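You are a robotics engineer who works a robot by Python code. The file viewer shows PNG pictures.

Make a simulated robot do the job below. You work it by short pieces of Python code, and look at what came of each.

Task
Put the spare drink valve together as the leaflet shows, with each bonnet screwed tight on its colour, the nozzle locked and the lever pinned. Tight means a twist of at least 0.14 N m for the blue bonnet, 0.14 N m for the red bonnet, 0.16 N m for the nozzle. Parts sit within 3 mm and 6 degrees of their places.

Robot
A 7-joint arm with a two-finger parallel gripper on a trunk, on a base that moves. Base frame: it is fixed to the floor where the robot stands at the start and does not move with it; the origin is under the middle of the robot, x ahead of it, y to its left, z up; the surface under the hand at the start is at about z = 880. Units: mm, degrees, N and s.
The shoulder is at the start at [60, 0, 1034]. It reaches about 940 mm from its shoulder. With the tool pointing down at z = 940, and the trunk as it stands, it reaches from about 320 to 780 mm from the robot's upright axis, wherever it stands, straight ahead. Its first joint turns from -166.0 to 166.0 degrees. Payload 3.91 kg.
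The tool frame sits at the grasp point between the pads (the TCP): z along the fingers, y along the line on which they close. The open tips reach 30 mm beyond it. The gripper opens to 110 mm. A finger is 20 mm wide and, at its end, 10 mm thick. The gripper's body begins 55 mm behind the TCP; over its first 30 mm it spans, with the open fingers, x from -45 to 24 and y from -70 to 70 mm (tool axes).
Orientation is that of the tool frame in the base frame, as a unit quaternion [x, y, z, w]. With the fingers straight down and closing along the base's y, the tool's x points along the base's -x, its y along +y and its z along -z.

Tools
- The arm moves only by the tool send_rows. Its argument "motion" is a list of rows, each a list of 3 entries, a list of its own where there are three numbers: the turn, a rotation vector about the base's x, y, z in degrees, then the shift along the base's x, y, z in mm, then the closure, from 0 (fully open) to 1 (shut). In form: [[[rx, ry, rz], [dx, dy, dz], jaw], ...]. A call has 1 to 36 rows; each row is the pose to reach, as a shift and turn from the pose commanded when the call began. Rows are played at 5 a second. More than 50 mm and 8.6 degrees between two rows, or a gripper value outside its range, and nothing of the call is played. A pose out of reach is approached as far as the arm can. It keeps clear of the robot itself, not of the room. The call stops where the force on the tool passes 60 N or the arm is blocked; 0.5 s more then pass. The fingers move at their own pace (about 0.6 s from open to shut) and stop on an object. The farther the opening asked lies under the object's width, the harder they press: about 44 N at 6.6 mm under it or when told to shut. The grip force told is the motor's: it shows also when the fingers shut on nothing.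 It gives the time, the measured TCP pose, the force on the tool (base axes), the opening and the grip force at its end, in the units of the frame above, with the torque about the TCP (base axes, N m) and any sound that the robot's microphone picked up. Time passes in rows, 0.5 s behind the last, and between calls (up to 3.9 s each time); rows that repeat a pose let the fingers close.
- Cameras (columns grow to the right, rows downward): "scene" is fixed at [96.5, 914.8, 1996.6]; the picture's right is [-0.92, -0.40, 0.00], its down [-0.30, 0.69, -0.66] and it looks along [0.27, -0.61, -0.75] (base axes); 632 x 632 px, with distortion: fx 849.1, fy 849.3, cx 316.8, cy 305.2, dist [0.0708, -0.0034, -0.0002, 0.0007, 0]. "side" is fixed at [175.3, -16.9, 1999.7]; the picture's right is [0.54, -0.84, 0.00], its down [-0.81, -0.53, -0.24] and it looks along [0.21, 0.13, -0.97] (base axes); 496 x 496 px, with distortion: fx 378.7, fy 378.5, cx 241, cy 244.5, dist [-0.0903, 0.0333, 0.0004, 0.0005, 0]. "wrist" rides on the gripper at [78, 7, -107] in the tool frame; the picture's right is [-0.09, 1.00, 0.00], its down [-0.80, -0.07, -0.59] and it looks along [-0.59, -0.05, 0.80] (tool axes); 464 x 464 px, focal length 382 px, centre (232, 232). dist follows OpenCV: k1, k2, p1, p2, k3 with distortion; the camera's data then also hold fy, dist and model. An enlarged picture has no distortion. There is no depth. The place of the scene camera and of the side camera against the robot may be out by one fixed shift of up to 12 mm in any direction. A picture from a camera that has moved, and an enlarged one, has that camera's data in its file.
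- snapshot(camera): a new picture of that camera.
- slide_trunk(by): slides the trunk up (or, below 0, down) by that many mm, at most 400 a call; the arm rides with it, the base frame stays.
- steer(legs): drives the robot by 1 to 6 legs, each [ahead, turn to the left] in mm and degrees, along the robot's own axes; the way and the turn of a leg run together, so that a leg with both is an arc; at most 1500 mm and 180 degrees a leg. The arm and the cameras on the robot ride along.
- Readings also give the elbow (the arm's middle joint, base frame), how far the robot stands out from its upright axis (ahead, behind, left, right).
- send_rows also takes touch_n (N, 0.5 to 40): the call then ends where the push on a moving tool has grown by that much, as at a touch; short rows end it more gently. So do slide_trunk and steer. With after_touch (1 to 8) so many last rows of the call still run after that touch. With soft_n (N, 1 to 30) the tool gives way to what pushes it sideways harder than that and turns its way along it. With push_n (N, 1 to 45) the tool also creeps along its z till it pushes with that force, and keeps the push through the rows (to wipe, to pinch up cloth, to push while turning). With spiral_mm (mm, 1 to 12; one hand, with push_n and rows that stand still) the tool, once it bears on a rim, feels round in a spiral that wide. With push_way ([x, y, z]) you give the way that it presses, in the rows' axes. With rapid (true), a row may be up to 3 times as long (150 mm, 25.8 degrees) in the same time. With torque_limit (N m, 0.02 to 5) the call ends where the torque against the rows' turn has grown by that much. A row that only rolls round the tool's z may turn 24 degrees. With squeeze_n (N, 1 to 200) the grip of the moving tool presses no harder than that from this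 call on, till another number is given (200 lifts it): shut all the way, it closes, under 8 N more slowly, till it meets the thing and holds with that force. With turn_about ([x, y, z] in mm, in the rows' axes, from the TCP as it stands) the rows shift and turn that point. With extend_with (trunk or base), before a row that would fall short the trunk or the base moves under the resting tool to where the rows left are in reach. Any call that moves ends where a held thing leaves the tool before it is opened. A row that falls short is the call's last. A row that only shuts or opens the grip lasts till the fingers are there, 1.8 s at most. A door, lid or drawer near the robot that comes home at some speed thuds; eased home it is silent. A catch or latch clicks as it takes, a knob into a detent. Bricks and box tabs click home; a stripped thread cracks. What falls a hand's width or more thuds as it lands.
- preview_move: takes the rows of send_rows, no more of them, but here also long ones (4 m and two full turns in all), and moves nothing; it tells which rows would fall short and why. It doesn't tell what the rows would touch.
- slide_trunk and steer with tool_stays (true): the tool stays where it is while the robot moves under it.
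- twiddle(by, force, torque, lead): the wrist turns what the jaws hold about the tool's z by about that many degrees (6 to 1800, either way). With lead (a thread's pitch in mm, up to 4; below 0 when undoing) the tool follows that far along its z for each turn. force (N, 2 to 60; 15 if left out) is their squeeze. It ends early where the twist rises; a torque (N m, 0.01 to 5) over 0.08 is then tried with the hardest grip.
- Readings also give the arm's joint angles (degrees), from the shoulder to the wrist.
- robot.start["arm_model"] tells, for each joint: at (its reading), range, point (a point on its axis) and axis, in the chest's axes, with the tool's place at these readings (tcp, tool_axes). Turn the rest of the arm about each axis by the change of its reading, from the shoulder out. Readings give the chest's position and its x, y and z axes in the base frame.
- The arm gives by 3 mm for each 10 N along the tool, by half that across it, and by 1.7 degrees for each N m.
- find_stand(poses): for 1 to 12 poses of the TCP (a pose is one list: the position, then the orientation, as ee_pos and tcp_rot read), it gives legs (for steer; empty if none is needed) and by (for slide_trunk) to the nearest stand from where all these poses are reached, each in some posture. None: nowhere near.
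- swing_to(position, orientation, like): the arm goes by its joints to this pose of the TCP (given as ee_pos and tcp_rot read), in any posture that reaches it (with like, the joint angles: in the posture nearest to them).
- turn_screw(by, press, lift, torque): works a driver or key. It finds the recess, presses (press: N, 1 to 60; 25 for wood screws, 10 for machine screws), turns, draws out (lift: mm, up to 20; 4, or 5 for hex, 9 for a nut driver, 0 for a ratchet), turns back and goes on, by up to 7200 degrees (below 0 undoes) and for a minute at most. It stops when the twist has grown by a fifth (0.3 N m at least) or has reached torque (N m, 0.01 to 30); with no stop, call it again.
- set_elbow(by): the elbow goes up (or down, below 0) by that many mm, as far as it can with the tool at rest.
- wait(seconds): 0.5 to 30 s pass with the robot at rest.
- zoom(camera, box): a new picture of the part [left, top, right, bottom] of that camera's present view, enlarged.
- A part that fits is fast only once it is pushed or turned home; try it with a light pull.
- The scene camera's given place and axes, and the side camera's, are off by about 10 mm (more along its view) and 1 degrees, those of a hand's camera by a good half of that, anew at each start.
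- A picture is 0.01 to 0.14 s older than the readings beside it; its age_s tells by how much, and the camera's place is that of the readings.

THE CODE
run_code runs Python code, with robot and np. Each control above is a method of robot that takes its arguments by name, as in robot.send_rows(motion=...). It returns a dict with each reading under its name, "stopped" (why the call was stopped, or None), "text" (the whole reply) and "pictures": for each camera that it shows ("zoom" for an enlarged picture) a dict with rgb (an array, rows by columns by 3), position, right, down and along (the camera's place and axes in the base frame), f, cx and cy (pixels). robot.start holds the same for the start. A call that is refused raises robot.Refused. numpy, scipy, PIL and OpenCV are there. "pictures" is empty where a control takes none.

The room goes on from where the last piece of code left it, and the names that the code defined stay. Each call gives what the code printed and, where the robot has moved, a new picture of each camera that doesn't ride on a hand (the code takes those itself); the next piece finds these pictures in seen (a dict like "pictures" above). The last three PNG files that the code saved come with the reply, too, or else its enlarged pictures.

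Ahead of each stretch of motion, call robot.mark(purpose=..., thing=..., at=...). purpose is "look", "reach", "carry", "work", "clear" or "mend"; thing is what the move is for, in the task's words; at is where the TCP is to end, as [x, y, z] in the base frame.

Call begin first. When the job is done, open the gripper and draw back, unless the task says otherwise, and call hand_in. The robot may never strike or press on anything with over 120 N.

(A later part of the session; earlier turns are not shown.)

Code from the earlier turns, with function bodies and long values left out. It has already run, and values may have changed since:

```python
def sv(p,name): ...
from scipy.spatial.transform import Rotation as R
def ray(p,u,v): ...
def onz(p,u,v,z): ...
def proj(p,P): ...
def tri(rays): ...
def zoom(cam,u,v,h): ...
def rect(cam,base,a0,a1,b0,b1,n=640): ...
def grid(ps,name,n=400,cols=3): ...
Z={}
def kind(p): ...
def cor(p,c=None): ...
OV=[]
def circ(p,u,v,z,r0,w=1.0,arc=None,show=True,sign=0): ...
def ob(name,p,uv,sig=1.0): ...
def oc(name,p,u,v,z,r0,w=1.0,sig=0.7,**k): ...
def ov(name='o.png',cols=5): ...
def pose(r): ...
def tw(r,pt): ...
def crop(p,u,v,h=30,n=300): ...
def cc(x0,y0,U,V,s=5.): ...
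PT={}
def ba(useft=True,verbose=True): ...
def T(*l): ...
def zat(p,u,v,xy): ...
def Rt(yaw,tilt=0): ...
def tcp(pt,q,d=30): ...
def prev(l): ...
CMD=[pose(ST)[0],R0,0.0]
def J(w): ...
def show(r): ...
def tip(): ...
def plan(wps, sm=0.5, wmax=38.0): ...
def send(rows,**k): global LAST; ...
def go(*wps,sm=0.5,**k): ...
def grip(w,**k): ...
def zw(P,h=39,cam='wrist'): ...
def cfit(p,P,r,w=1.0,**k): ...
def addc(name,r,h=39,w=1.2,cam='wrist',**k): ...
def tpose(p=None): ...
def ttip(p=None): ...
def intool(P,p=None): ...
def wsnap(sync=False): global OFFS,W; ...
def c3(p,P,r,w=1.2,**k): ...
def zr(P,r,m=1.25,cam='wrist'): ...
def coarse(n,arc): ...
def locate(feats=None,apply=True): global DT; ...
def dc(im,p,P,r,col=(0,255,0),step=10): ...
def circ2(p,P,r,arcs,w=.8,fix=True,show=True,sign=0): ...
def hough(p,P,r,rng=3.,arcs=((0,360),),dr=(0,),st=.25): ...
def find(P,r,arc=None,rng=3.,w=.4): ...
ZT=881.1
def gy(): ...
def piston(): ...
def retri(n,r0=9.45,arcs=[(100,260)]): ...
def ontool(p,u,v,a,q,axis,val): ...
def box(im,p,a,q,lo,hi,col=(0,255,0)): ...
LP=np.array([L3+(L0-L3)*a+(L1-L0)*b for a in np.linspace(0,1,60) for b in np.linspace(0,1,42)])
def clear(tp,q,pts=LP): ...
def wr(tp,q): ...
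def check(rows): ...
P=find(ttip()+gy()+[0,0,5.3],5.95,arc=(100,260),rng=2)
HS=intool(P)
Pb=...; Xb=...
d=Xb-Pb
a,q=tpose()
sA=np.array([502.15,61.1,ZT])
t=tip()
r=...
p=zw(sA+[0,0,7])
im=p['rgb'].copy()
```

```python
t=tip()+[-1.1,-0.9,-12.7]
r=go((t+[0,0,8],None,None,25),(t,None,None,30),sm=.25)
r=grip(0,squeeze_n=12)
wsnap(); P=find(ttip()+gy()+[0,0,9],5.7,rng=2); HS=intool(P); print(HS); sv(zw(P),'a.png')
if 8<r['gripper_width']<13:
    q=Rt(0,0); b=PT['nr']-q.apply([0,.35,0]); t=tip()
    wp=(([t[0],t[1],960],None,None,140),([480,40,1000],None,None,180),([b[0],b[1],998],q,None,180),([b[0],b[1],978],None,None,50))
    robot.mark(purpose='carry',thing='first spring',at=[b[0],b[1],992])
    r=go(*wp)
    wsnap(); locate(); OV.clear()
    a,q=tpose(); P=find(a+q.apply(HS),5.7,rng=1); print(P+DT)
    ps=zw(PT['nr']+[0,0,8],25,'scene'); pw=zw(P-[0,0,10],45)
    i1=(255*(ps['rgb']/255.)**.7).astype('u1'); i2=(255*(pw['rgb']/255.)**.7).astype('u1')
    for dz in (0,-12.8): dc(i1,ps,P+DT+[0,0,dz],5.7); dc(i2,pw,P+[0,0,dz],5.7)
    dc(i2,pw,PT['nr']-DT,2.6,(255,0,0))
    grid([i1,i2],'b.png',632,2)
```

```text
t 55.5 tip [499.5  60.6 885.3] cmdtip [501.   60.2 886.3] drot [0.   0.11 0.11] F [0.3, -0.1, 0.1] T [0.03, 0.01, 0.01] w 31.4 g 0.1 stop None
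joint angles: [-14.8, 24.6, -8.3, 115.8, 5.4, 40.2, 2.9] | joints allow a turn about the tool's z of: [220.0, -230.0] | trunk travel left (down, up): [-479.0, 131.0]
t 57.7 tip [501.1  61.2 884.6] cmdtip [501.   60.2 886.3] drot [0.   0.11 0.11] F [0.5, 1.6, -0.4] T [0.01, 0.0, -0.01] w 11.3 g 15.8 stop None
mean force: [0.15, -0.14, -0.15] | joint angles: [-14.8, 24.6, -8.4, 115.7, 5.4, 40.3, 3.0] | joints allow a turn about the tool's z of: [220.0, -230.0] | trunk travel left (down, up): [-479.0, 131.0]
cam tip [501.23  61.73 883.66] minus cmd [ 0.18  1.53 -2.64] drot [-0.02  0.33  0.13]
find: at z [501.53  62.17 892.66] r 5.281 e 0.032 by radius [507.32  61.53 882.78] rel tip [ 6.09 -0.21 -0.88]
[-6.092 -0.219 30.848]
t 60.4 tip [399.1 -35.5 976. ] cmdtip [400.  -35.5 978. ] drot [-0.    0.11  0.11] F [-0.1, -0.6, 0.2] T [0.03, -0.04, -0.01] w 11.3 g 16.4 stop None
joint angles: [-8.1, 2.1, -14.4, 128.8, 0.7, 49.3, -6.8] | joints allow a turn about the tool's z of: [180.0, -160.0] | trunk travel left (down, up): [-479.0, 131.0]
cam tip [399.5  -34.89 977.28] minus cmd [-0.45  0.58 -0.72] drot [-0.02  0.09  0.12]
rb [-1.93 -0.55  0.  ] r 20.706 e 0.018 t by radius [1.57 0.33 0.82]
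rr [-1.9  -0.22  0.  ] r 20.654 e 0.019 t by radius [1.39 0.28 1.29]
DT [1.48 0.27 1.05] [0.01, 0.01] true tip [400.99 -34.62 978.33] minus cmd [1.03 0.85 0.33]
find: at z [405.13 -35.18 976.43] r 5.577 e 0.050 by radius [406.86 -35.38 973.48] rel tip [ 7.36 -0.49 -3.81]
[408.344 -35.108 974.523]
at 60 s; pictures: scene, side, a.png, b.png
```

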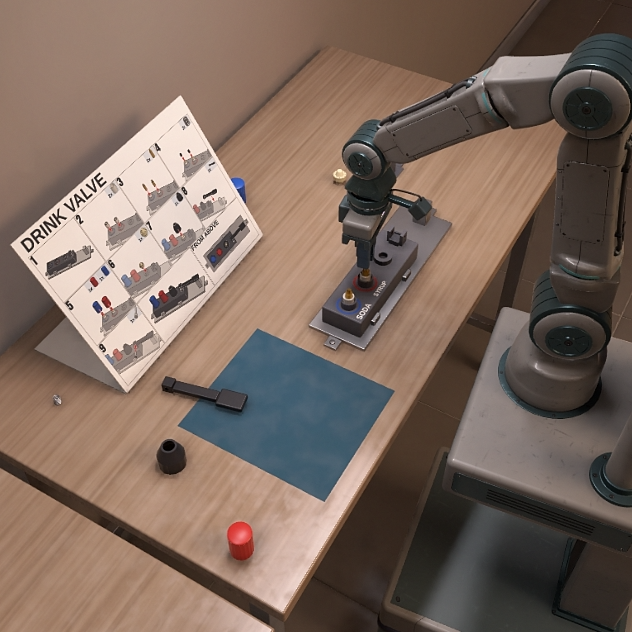

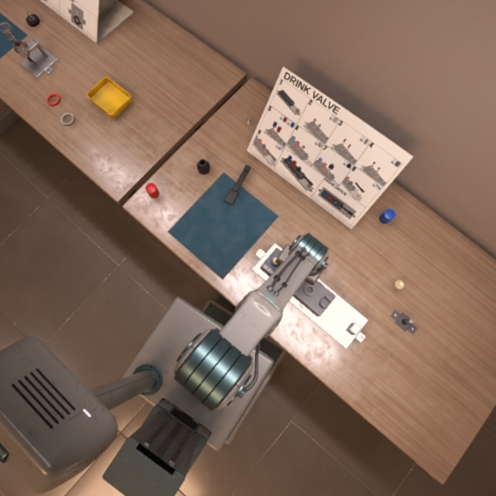

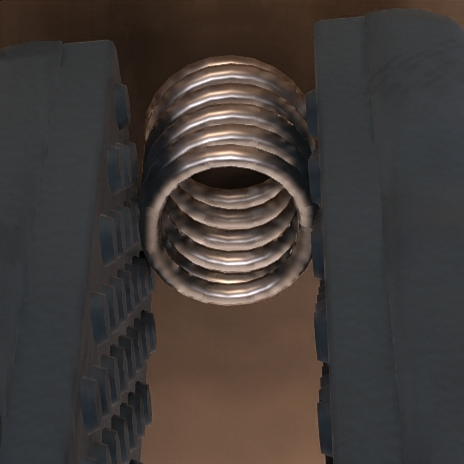

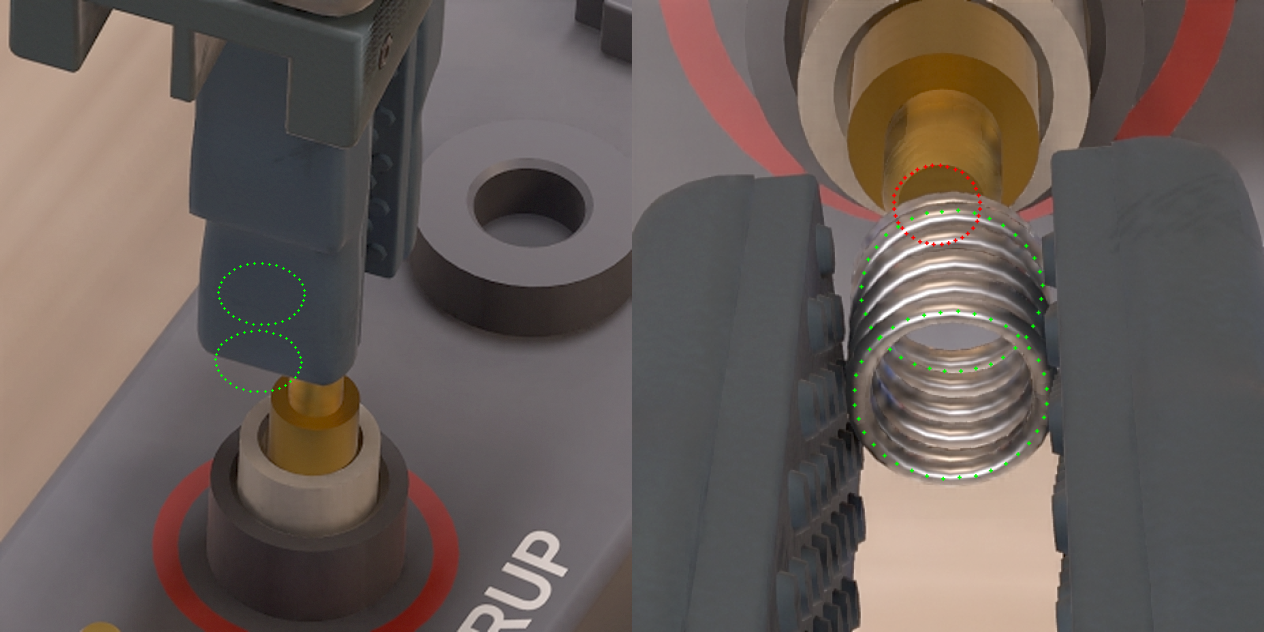

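```python
k2=464/632
uc,vc=(950-632)*k2,398*k2
for dz in (8,9,10,11):
    z=ttip()[2]+dz
    uv,c,rr,e=circ(pw,uc,vc,z,5.75,.3,arc=(-80,80),show=dz==9); uv2,c2,rr2,e2=circ(pw,uc,vc,z,4.5,.3,show=dz==9)
    print(dz,intool(c),rr,e,intool(c2),rr2,e2)
for nm,p,P in (('w7',Z['w7'],[502.1,60.9,894.5]),('g',Z['g'],[502.1,61.1,894.5]),('e',Z['e'],[773,353.8,894.5])):
    print(nm,cfit(p,P,5.75,.4,arc={'w7':(-70,110),'g':(200,380),'e':(230,410)}[nm]))
print(tri([ray(cor(Z['w7']),*cfit(Z['w7'],[502.1,60.9,894.5],5.75,.4,arc=(-70,110),show=False)[0]),ray(cor(Z['g']),*cfit(Z['g'],[502.1,61.1,894.5],5.75,.4,arc=(200,380),show=False)[0])]))
ov()
```

```text
8 [-0.038  0.342 22.   ] 5.994171683545157 0.02549523412083914 [-0.348  0.686 21.999] 4.667795881388997 0.032889822928625
9 [ 0.468  0.431 21.001] 5.87080617503135 0.02643312692304045 [ 0.126  0.498 21.   ] 4.533107387613932 0.04437697664087518
10 [ 1.125  0.473 20.002] 5.88886537748522 0.027701117987346518 [ 0.914  0.87  20.001] 4.673418955780986 0.04282946162976569
11 [ 1.714  0.543 19.002] 5.8440521253982975 0.0277201251762386 [ 1.138  0.542 19.002] 4.626226883584433 0.022915547958589834
w7 (array([224.354, 284.763]), array([502.473,  61.044, 894.5  ]), np.float64(5.265861424795323), 0.011672443702972934)
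g (array([304.342, 286.379]), array([502.257,  60.953, 894.5  ]), np.float64(5.291045181217668), 0.009077663615773446)
e (array([272.759, 183.628]), array([773.275, 353.427, 894.5  ]), np.float64(5.313573628986723), 0.013284835794595828)
(array([502.311,  61.012, 894.624]), [0.09, 0.09])
at 60 s; pictures: o.png
```

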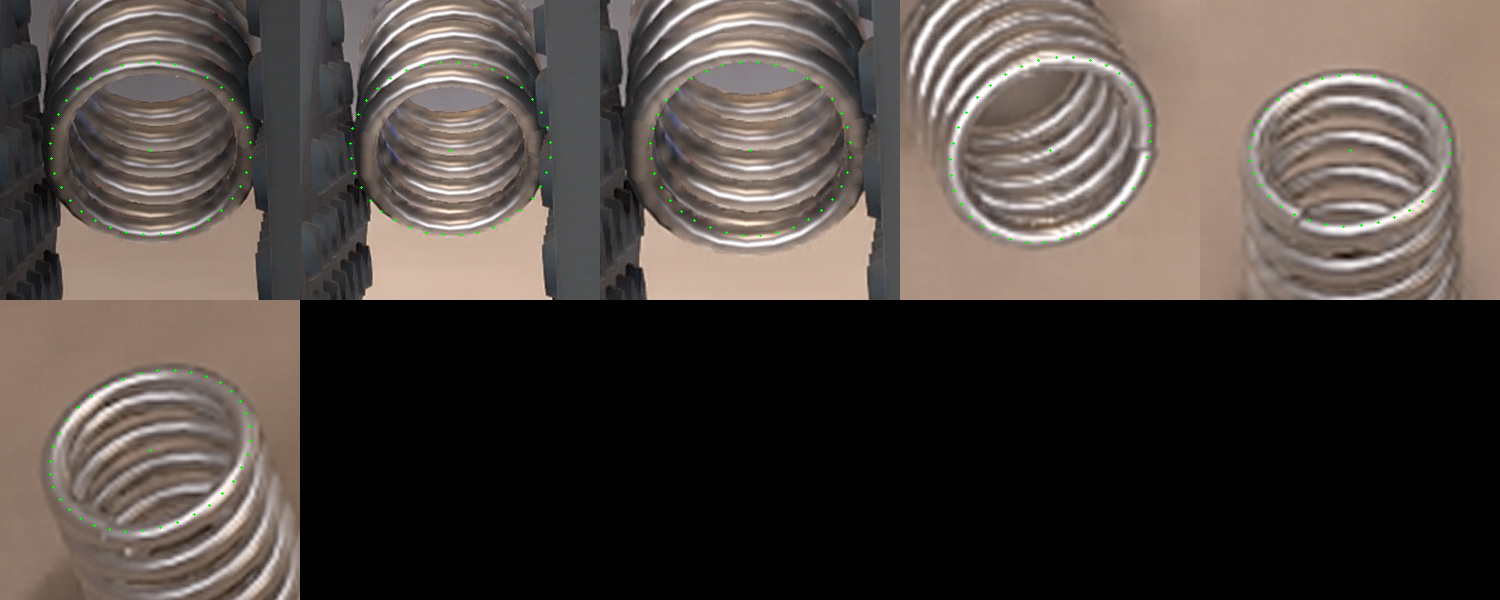

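```python
t=tip()+[-0.25,-0.7,-3]
r=go((t,None,None,12),([t[0],t[1],961.8],None,None,15),sm=.25,touch_n=4)
wsnap(); locate(apply=False); OV.clear()
ps=zw(PT['nr'],25,'scene'); pw=zw(PT['nr']-DT,45)
def gam(p,g=.7): return (255*(p['rgb']/255.)**g).astype('u1')
grid([gam(ps),gam(pw)],'b.png',632,2)
```

```text
t 61.9 tip [397.9 -36.3 971.8] cmdtip [398.  -36.3 971.8] drot [-0.    0.11  0.11] F [0.4, 0.1, 0.3] T [0.02, 0.0, -0.01] w 11.2 g 15.7 stop stopped in row 5: the force on the tool changed by as much as was asked; the commanded pose now lies on the row's line, as far along as the tool got
joint angles: [-8.0, 2.7, -14.5, 129.2, 0.9, 48.2, -7.2] | joints allow a turn about the tool's z of: [180.0, -160.0] | trunk travel left (down, up): [-479.0, 131.0] | stopped in row 5: the force on the tool changed by as much as was asked; the commanded pose now lies on the row's line, as far along as the tool got
cam tip [399.08 -35.5  971.11] minus cmd [ 1.08  0.8  -0.69] drot [-0.02  0.14  0.17]
rb [-3.04 -0.22  0.  ] r 20.689 e 0.018 t by radius [ 2.62 -0.05  0.94]
rr [-2.97  0.18  0.  ] r 20.623 e 0.016 t by radius [ 2.35 -0.12  1.51]
DT [ 2.48 -0.13  1.22] [0.01, 0.01] true tip [401.56 -35.63 972.33] minus cmd [3.56 0.67 0.53]
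at 62 s; pictures: scene, side, b.png
```

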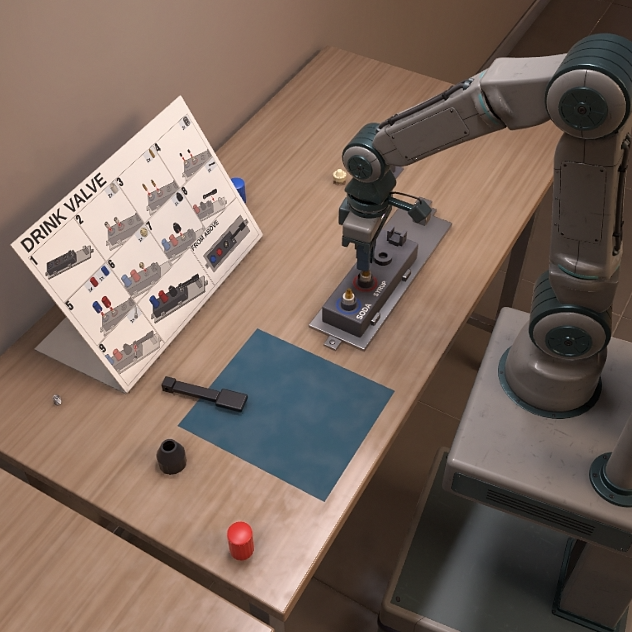

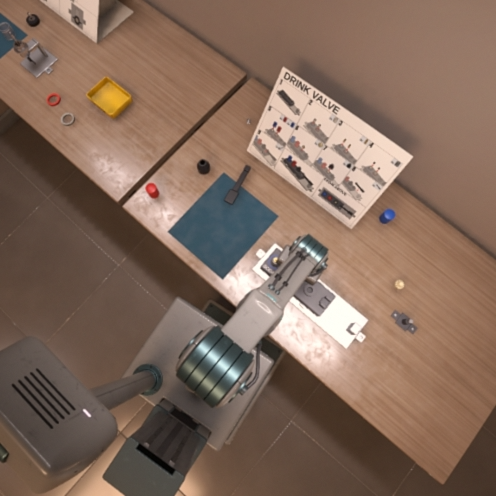

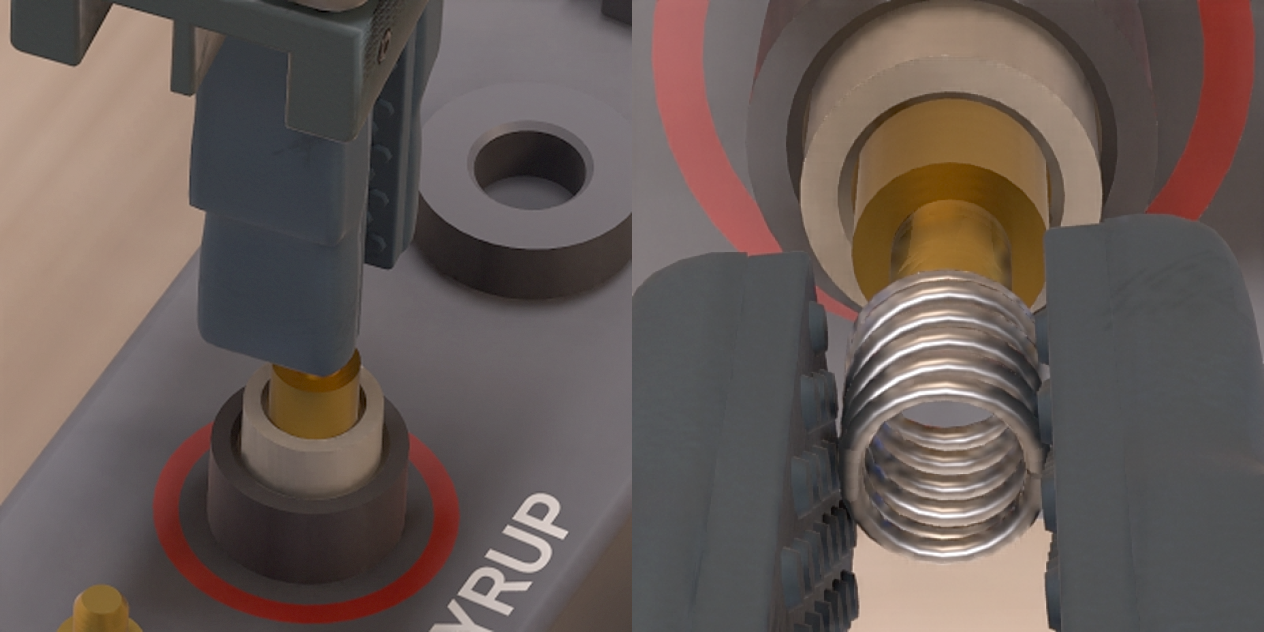

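```python
locate(); OV.clear()
S=np.array([399.6,-34.6,958.]); 
c2,_=hough(pw,S-DT,5.95,1.5,[(100,260)]); c2,r2,e2=circ2(pw,c2,5.95,[(100,260)],.4)
c1,_=hough(ps,S,5.95,1.5,[(30,190)]); c1,r1,e1=circ2(ps,c1,5.95,[(30,190)],.4)
print(c2+DT,c1,tri([r1,(r2[0]+DT,r2[1])]))
for z in (966,967,968,969):
    print(z,'bottom edge',onz(cor(pw),(943-632)*k2,270*k2,z+.3-DT[2])+DT+[5.75,0,0],'top',onz(cor(pw),(943-632)*k2,473*k2,z+13.5-DT[2])+DT)
ov()
```

```text
rb [-3.04 -0.22  0.  ] r 20.684 e 0.015 t by radius [ 2.6  -0.06  0.99]
rr [-2.97  0.18  0.  ] r 20.623 e 0.017 t by radius [ 2.36 -0.12  1.51]
DT [ 2.48 -0.13  1.22] [0.01, 0.01] true tip [401.57 -35.63 972.33] minus cmd [3.57 0.67 0.53]
[399.928 -34.826 958.   ] [399.884 -34.926 958.   ] (array([399.856, -34.817, 958.125]), [0.01, 0.01])
966 bottom edge [402.57  -34.939 966.3  ] top [402.411 -35.411 979.5  ]
967 bottom edge [402.079 -34.884 967.3  ] top [401.825 -35.345 980.5  ]
968 bottom edge [401.588 -34.828 968.3  ] top [401.238 -35.28  981.5  ]
969 bottom edge [401.097 -34.772 969.3  ] top [400.652 -35.215 982.5  ]
at 62 s; pictures: o.png
```

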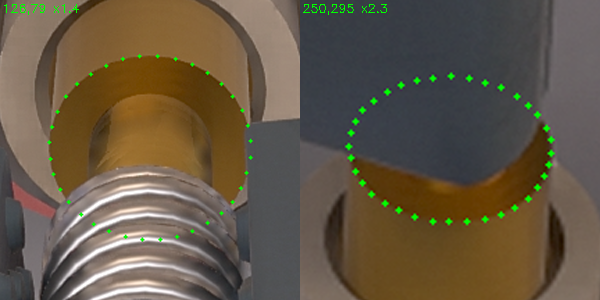

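```python
t=tip()+[-1.8,0.5,0]
r=go((t,None,None,5),([t[0],t[1],962.6],None,None,12),sm=.2,touch_n=5)
wsnap(); locate(); OV.clear()
ps=zw(PT['nr'],25,'scene'); pw=zw(PT['nr']-DT,45)
grid([gam(ps),gam(pw)],'b.png',632,2)
```

```text
t 63.4 tip [396.7 -36.7 970.6] cmdtip [396.8 -36.7 970.6] drot [-0.    0.11  0.11] F [-0.4, 0.0, -0.1] T [-0.01, 0.0, -0.02] w 11.2 g 15.9 stop stopped in row 5: the force on the tool changed by as much as was asked; the commanded pose now lies on the row's line, as far along as the tool got
joint angles: [-8.0, 2.4, -14.4, 129.6, 0.8, 48.1, -7.0] | joints allow a turn about the tool's z of: [180.0, -160.0] | trunk travel left (down, up): [-479.0, 131.0] | stopped in row 5: the force on the tool changed by as much as was asked; the commanded pose now lies on the row's line, as far along as the tool got
cam tip [398.1  -35.8  971.17] minus cmd [1.3  0.9  0.57] drot [-0.12  0.18  0.21]
rb [-2.11 -0.98  0.  ] r 20.701 e 0.017 t by radius [1.72 0.74 0.84]
rr [-1.94 -0.65  0.  ] r 20.659 e 0.019 t by radius [1.45 0.71 1.2 ]
DT [1.58 0.69 1.01] [0.06, 0.06] true tip [399.68 -35.11 972.18] minus cmd [2.88 1.59 1.58]
at 63 s; pictures: scene, side, b.png
```

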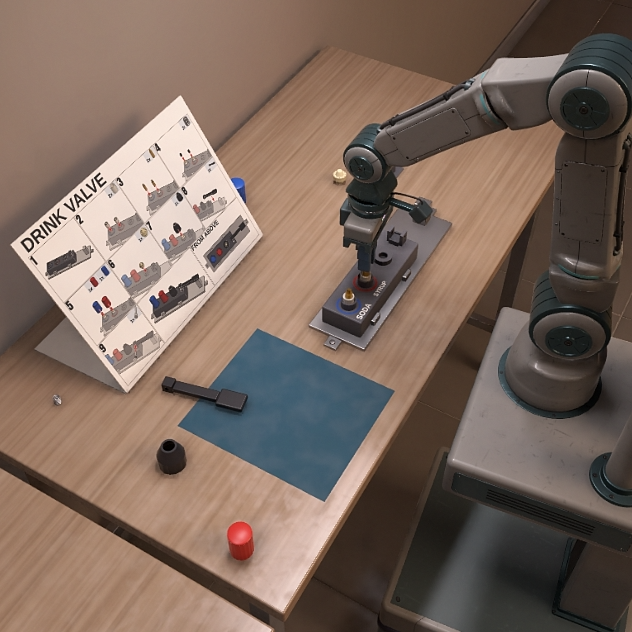

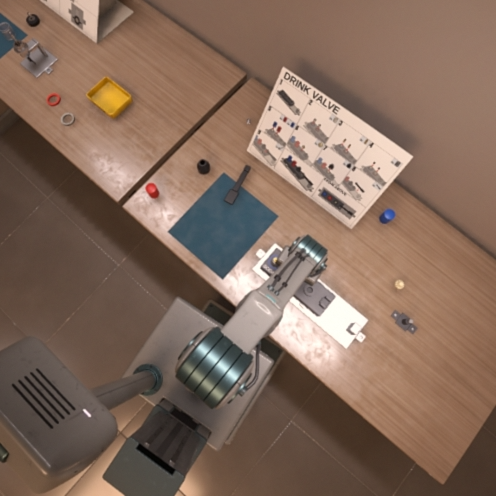

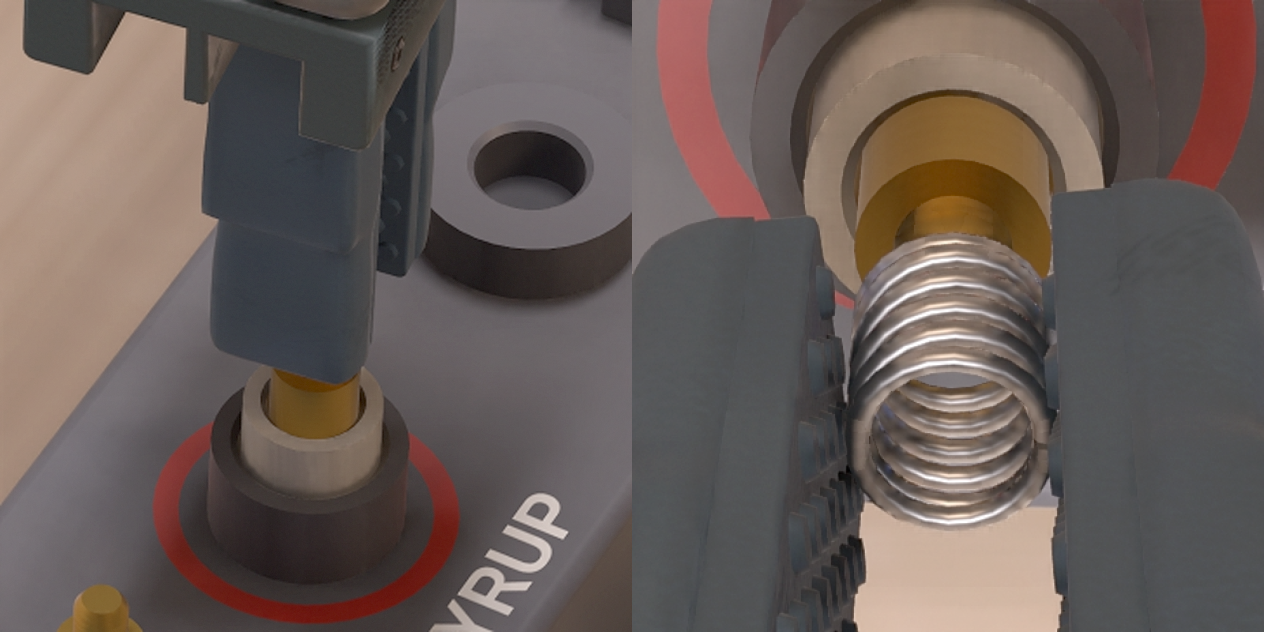

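```python
c2,_=hough(pw,S-DT,5.95,1.5,[(100,260)]); c2,r2,e2=circ2(pw,c2,5.95,[(100,260)],.4); print(c2+DT)
for z in (966,967,968,969):
    print(z,'bottom edge',onz(cor(pw),(951-632)*k2,234*k2,z+.3-DT[2])+DT+[5.75,0,0],'top',onz(cor(pw),(950-632)*k2,440*k2,z+13.5-DT[2])+DT,'far inner',onz(cor(pw),(951-632)*k2,388*k2,z+1-DT[2])+DT-[4.6,0,0])
print('nub from far edge',onz(cor(pw),(953-632)*k2,373*k2,966.8-DT[2])+DT-[2.6,0,0])
p=zw(PT['nr']-DT+[0,0,4],26); im=gam(p); im2=im.copy(); dc(im2,p,c2+[0,0,8.7],2.6); dc(im2,p,c2,3.6,(255,0,0))
grid([im,im2],'a.png',696,2); OV.clear()
```

```text
[399.96  -34.817 958.   ]
966 bottom edge [400.562 -34.364 966.3  ] top [400.579 -34.881 979.5  ] far inner [399.794 -35.309 967.   ]
967 bottom edge [400.072 -34.307 967.3  ] top [399.992 -34.814 980.5  ] far inner [399.232 -35.245 968.   ]
968 bottom edge [399.583 -34.25  968.3  ] top [399.405 -34.747 981.5  ] far inner [398.671 -35.181 969.   ]
969 bottom edge [399.093 -34.193 969.3  ] top [398.818 -34.68  982.5  ] far inner [398.11  -35.117 970.   ]
nub from far edge [400.915 -35.105 966.8  ]
at 63 s; pictures: a.png
```

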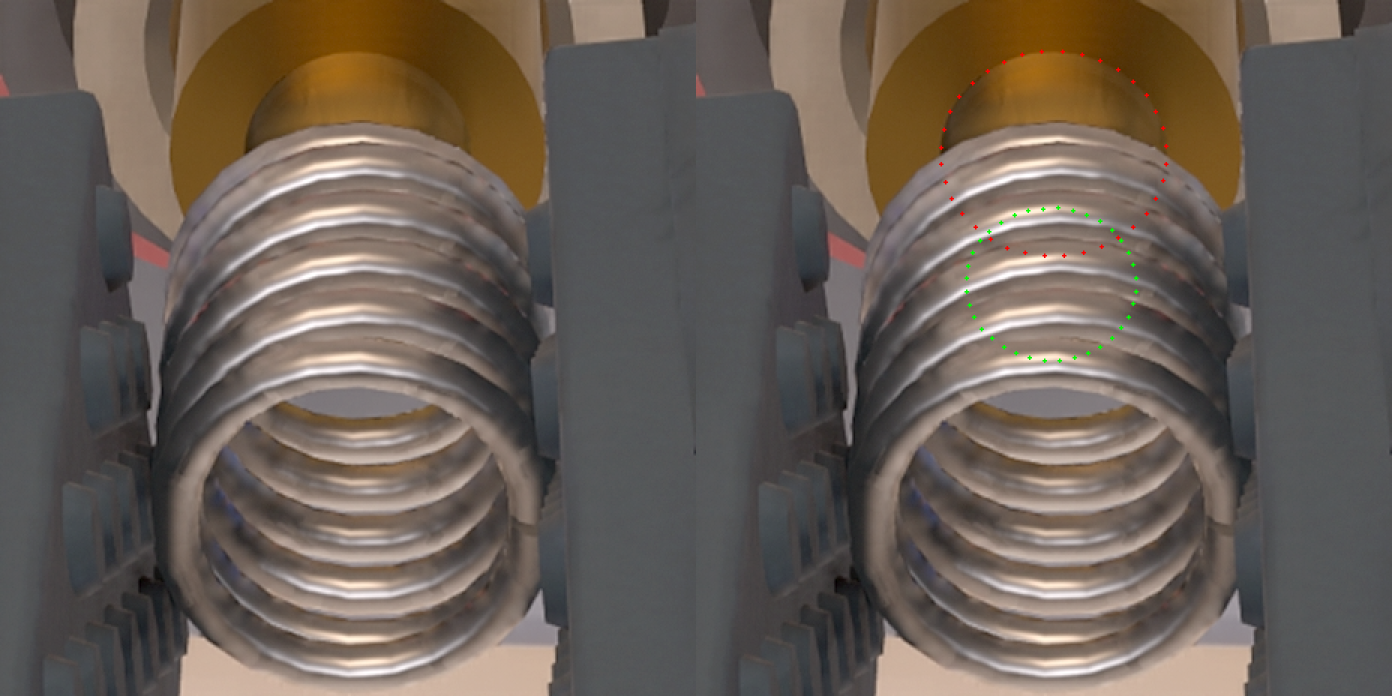

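```python
robot.mark(purpose='work',thing='first spring',at=[400,-35,993])
r=send([[[0,0,0],[0,0,0],1.]]*3,push_n=8,spiral_mm=2)
wsnap(); locate(); OV.clear()
ps=zw(PT['nr'],25,'scene'); pw=zw(PT['nr']-DT,45)
grid([gam(ps),gam(pw)],'b.png',632,2)
```

```text
t 80.8 tip [398.4 -35.2 958. ] cmdtip [398.5 -35.1 958. ] drot [-0.23  0.23 -0.46] F [-0.5, -0.7, 5.9] T [-0.04, 0.07, -0.01] w 11.3 g 14.7 stop None
mean force: [-0.12, -0.26, 7.44] | joint angles: [-7.4, 4.1, -13.7, 130.4, 1.0, 45.8, -6.5] | joints allow a turn about the tool's z of: [180.0, -160.0] | the tool went since the first touch: [1.9, 0.5, -3.9] | trunk travel left (down, up): [-479.0, 131.0]
cam tip [399.95 -34.66 956.76] minus cmd [ 1.45  0.44 -1.24] drot [-0.25  0.13 -0.34]
rb [-2.19 -0.76  0.  ] r 20.536 e 0.017 t by radius [1.17 0.14 2.08]
rr [-2.05  0.07  0.  ] r 20.473 e 0.018 t by radius [0.91 0.09 2.58]
DT [1.04 0.07 2.31] [0.01, 0.01] true tip [400.99 -34.59 959.07] minus cmd [2.49 0.51 1.07]
at 81 s; pictures: scene, side, b.png
```

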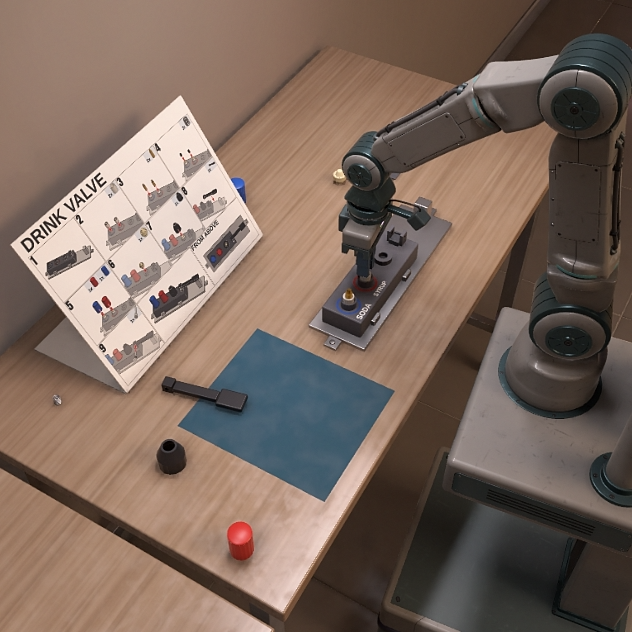

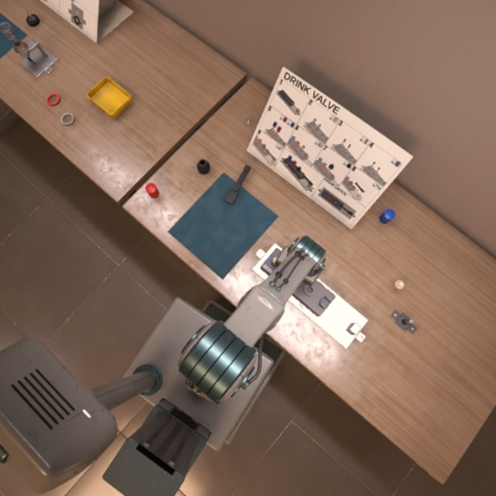

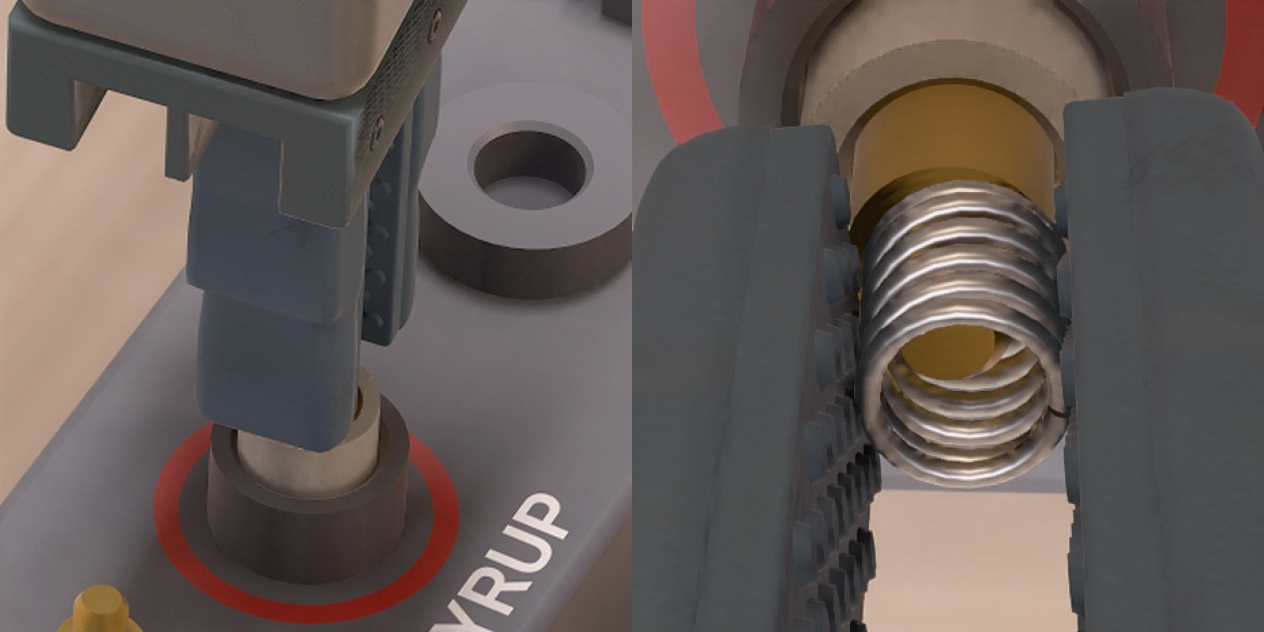

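```python
def cyl(c,r,z0,z1):
    t=np.radians(np.arange(0,360,20)); return np.array([[c[0]+r*np.cos(a),c[1]+r*np.sin(a),z] for a in t for z in np.linspace(z0,z1,6)])
OBST=dict(noz=cyl((551,381),20,881,928),red=cyl((395,464),17,881,929))
def check(rows):
    cl={};wd=[]
    for rv,d,j in rows:
        q=R.from_rotvec(np.radians(rv))*CMD[1]; tp=CMD[0]+d+q.apply([0,0,30]); wd.append(wr(tp,q))
        for k,v in dict(leaf=LP,**OBST).items(): cl.setdefault(k,[]).append(clear(tp,q,v))
    print('rows',len(rows),{k:(round(min(v)),int(np.argmin(v))) for k,v in cl.items()},'wrist',round(min(wd)),round(max(wd))); return min(min(v) for v in cl.values())
sB=np.array([773.3,353.5,ZT]); qB=Rt(-22,35); fw=np.array([np.cos(np.radians(-22)),np.sin(np.radians(-22)),0]); lf=np.array([-fw[1],fw[0],0])
g=sB+5*fw+[0,0,8.5]; off=np.array([3.3,3.0,0]); t=tip()
h=g+off-14*fw+[0,0,16]
wp=(([t[0],t[1],1010],None,30,110),([560,300,1030],Rt(-10,20),30,230),([705,392,970],qB,30,210),(h,None,30,90))
rows=plan(wp); m=check(rows); print(robot.preview_move(motion=rows)['text'])
if m>15:
    robot.mark(purpose='clear',thing='first spring',at=list(CMD[0]))
    grip(30)
    robot.mark(purpose='reach',thing='second spring',at=list(tcp(g,qB)))
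    wsnap(); locate(); OV.clear()
    r=go(*wp)
    wsnap(); sv(W,'w.png')
    p=zw(sB+[0,0,7]); im=gam(p); dc(im,p,sB,5.8); dc(im,p,sB+[0,0,13.5],5.8)
    ps=zw(sB+[0,0,20],35,'scene'); i2=gam(ps); a,q=tpose(); box(i2,ps,a,q,(-10,15,5),(10,25,30)); box(i2,ps,a,q,(-10,-25,5),(10,-15,30))
    grid([im,i2],'a.png',632,2)
    sv(zw(PT['rr']+[0,20,20],40,'side'),'b.png')
```

```text
rows 23 {'leaf': (28, 22), 'noz': (55, 21), 'red': (161, 14)} wrist 381 717
every row is in reach
t 81.8 tip [398.1 -35.3 958.1] cmdtip [401.  -34.6 959.1] drot [-0.23  0.23 -0.46] F [-0.7, 0.2, -0.1] T [0.03, 0.0, -0.01] w 30.0 g 0.0 stop None
mean force: [-0.27, -0.27, 0.29] | joint angles: [-7.4, 4.0, -13.7, 130.5, 1.0, 45.8, -6.6] | joints allow a turn about the tool's z of: [180.0, -160.0] | trunk travel left (down, up): [-479.0, 131.0]
cam tip [399.66 -34.8  956.86] minus cmd [-1.33 -0.21 -2.21] drot [-0.21  0.12 -0.36]
rb [-2.35 -0.79  0.  ] r 20.528 e 0.019 t by radius [1.3  0.14 2.14]
rr [-2.2   0.06  0.  ] r 20.471 e 0.019 t by radius [1.05 0.09 2.59]
DT [1.17 0.08 2.36] [0.02, 0.02] true tip [400.83 -34.73 959.22] minus cmd [-0.16 -0.13  0.15]
t 86.9 tip [766.8 358.3 902.6] cmdtip [768.3 359.9 905.6] drot [-0.12 -0.08  0.09] F [-0.4, 0.2, -0.2] T [-0.02, 0.02, 0.0] w 30.0 g 0.1 stop None
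joint angles: [-38.0, 66.6, -8.8, 39.1, -25.2, 57.3, 68.2] | joints allow a turn about the tool's z of: [110.0, -250.0] | trunk travel left (down, up): [-479.0, 131.0]
cam tip [767.79 358.33 902.47] minus cmd [-0.47 -1.54 -3.13] drot [-0.06  0.    0.2 ]
at 87 s; pictures: scene, side, w.png, a.png, b.png
```

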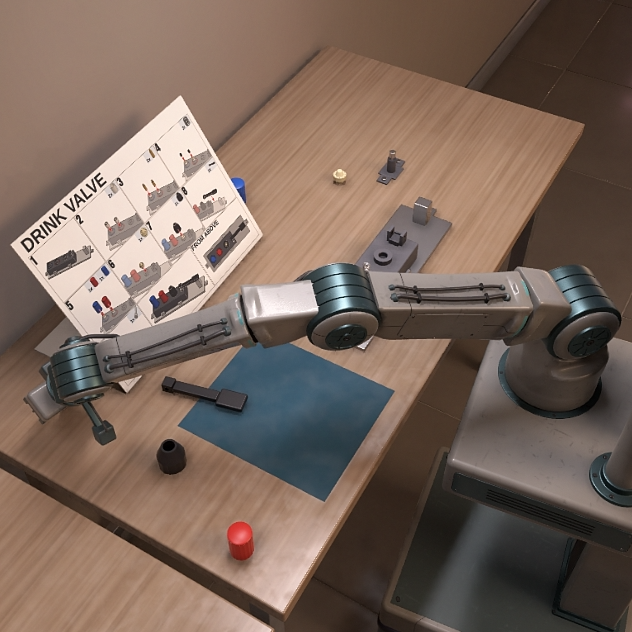

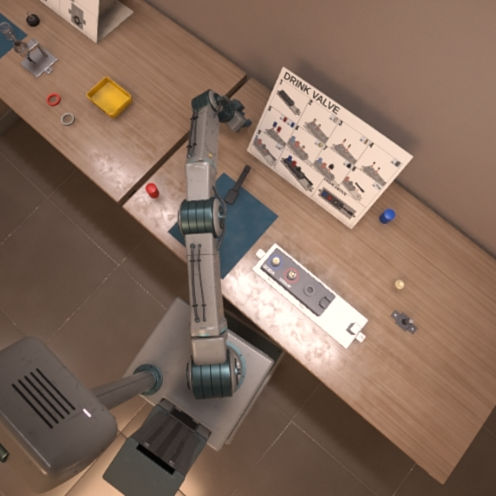

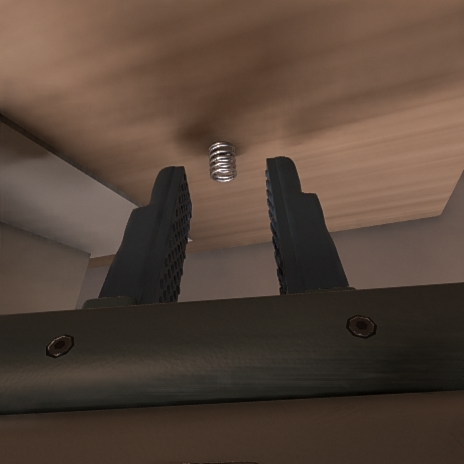

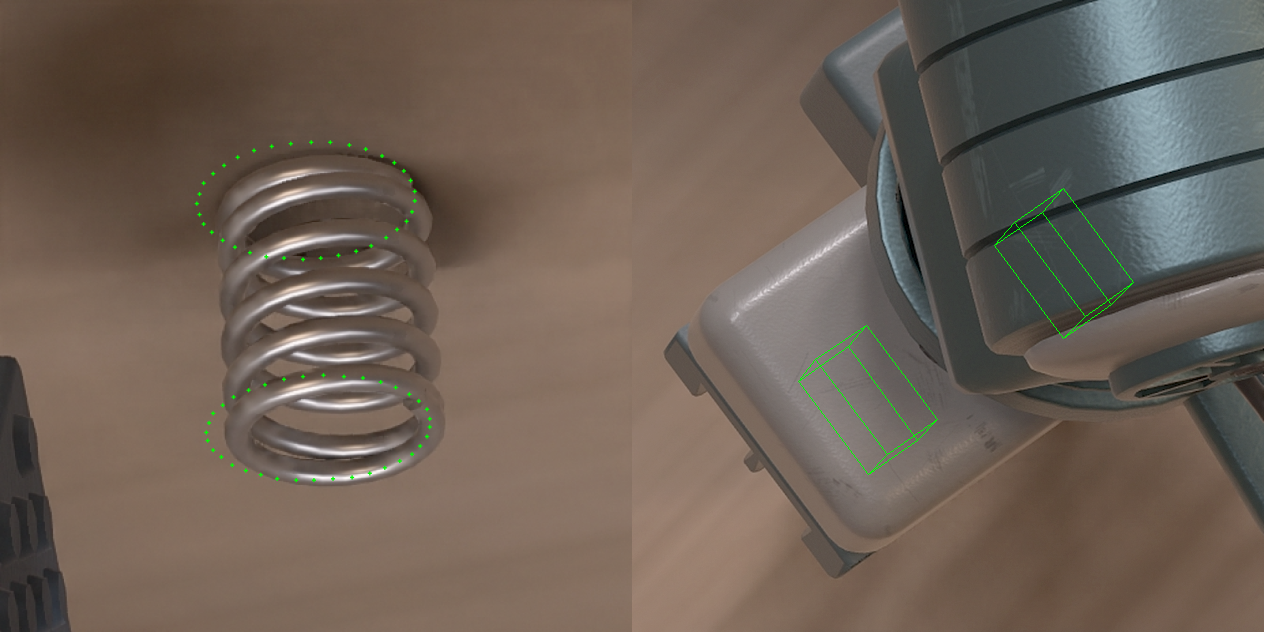

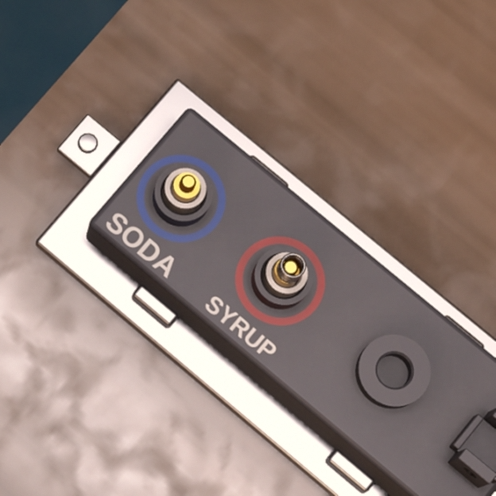

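```python
Zh=p
sc=sB+0.9*lf+1.3*fw+[0,0,-.3]
t=tip()+(sc+5*fw+[0,0,8.8]-gy()-ttip()); print(t-tip())
r=go((t,None,None,30),sm=.3)
r=grip(0,squeeze_n=16)
wsnap(); s0=ttip()-5*fw-[0,0,8.8]+gy()
p=zw(s0+[0,0,7]); im=gam(p); dc(im,p,s0+[0,0,.6],5.8); dc(im,p,s0+[0,0,13.5],5.8); grid([gam(p),im],'a.png',696,2); Zg=p; print(intool(s0))
```

```text
[ 11.56   -6.679 -12.873]
t 88.1 tip [777.8 353.3 889. ] cmdtip [779.8 353.2 892.7] drot [-0.01 -0.1   0.12] F [-0.5, -0.3, 0.3] T [0.01, 0.01, -0.01] w 30.0 g 0.0 stop None
joint angles: [-36.8, 69.2, -8.6, 35.7, -24.9, 57.5, 67.1] | joints allow a turn about the tool's z of: [110.0, -250.0] | trunk travel left (down, up): [-479.0, 131.0]
t 89.9 tip [778.6 351.6 890.4] cmdtip [779.8 353.2 892.7] drot [-0.13  0.04  0.19] F [0.1, -0.1, -0.4] T [-0.02, 0.02, 0.0] w 11.5 g 18.7 stop None
mean force: [-0.1, -0.14, -0.11] | joint angles: [-36.7, 69.2, -8.6, 35.7, -24.9, 57.4, 67.1] | joints allow a turn about the tool's z of: [110.0, -250.0] | trunk travel left (down, up): [-479.0, 131.0]
cam tip [779.29 352.26 890.34] minus cmd [-0.52 -0.93 -2.39] drot [-0.13 -0.08  0.21]
[ 9.151  0.382 34.321]
at 90 s; pictures: scene, side, a.png
```

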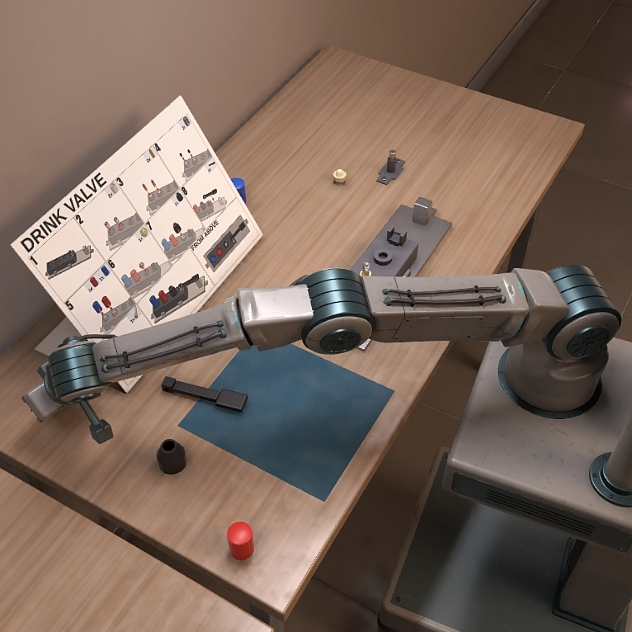

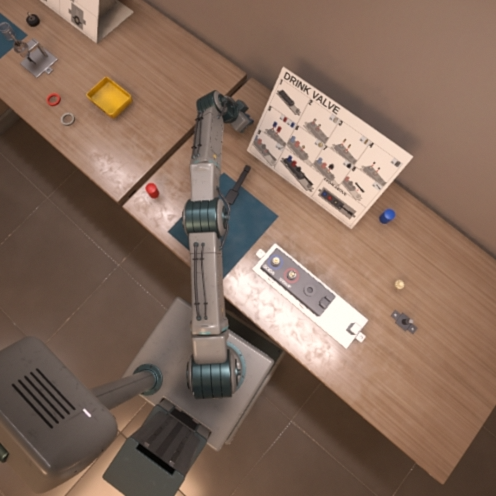

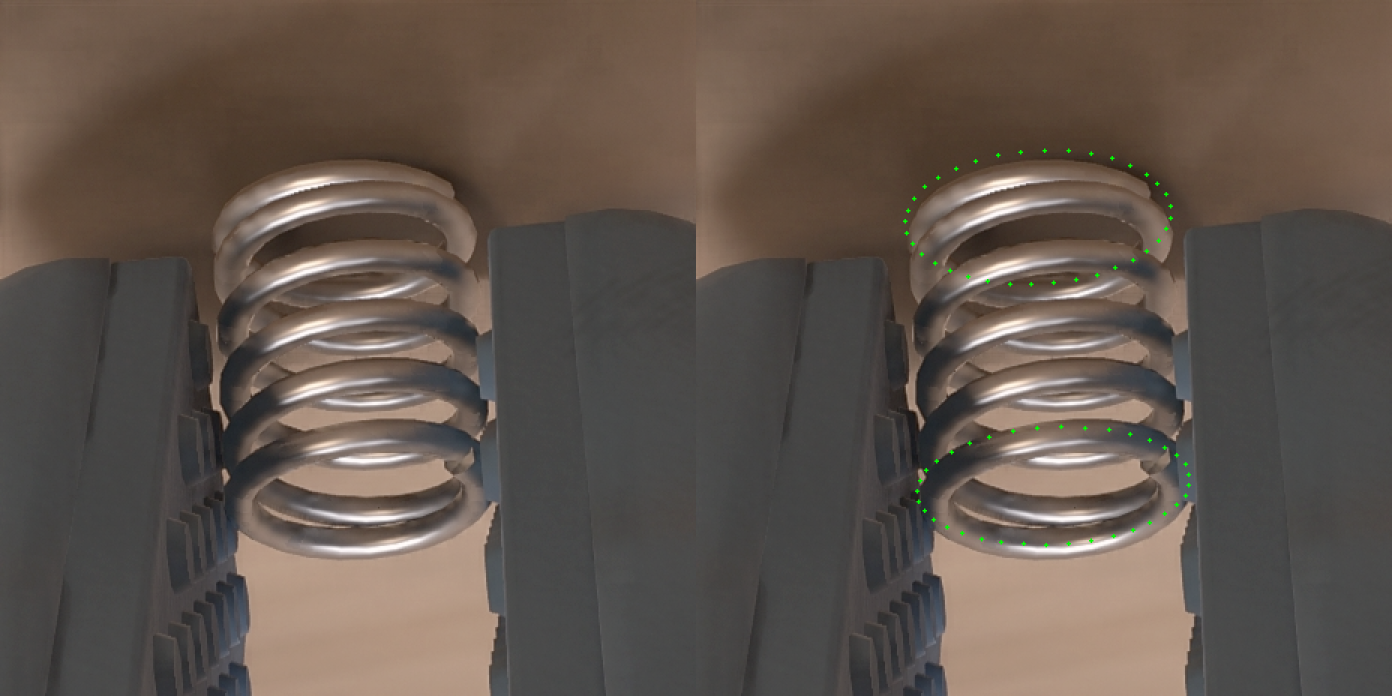

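```python
HS=intool(s0+1.2*fw+[0,0,0]); q=Rt(60,35); PT['nb']=np.array([407.85,24.35,967.0])
b=PT['nb']+[0,0,7]-q.apply(HS-[0,0,30]); t=tip()
OBST['stackr']=cyl(PT['pr'],7,930,973)
wp=((t-15*fw+[0,0,25],None,None,70),([705,392,975],None,None,160),([560,280,1020],Rt(10,35),None,220),([b[0],b[1],1012],q,None,200),(b,None,None,55))
rows=plan(wp); m=check(rows); tx=robot.preview_move(motion=plan(wp+((b-[0,0,18],None,None,55),)))['text']; print(tx)
if m>12 and tx.startswith('every'):
    robot.mark(purpose='carry',thing='second spring',at=list(tcp(b-[0,0,16],q)))
    r=go(*wp)
    wsnap(); sv(W,'w.png')
    RF60=(('rb',20.8,(160,320)),('rr',20.8,(160,320)))
    ps=zw(PT['nb']+[0,0,6],22,'scene'); pw=zw(PT['nb']+[0,0,4],55); grid([gam(ps),gam(pw)],'b.png',632,2)
```

```text
rows 22 {'leaf': (17, 0), 'noz': (57, 0), 'red': (148, 7), 'stackr': (37, 21)} wrist 329 721
every row is in reach
t 95.0 tip [408.6  27.8 979.3] cmdtip [410.1  27.5 982.8] drot [-0.15  0.1   0.12] F [-0.2, -0.3, -0.2] T [0.02, 0.01, 0.03] w 11.4 g 18.2 stop None
joint angles: [19.4, 0.1, 1.7, 139.3, 51.7, 45.5, -116.8] | joints allow a turn about the tool's z of: [290.0, -50.0] | trunk travel left (down, up): [-479.0, 131.0]
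cam tip [409.72  28.93 979.97] minus cmd [-0.36  1.46 -2.82] drot [-0.11  0.1   0.13]
at 95 s; pictures: scene, side, w.png, b.png
```

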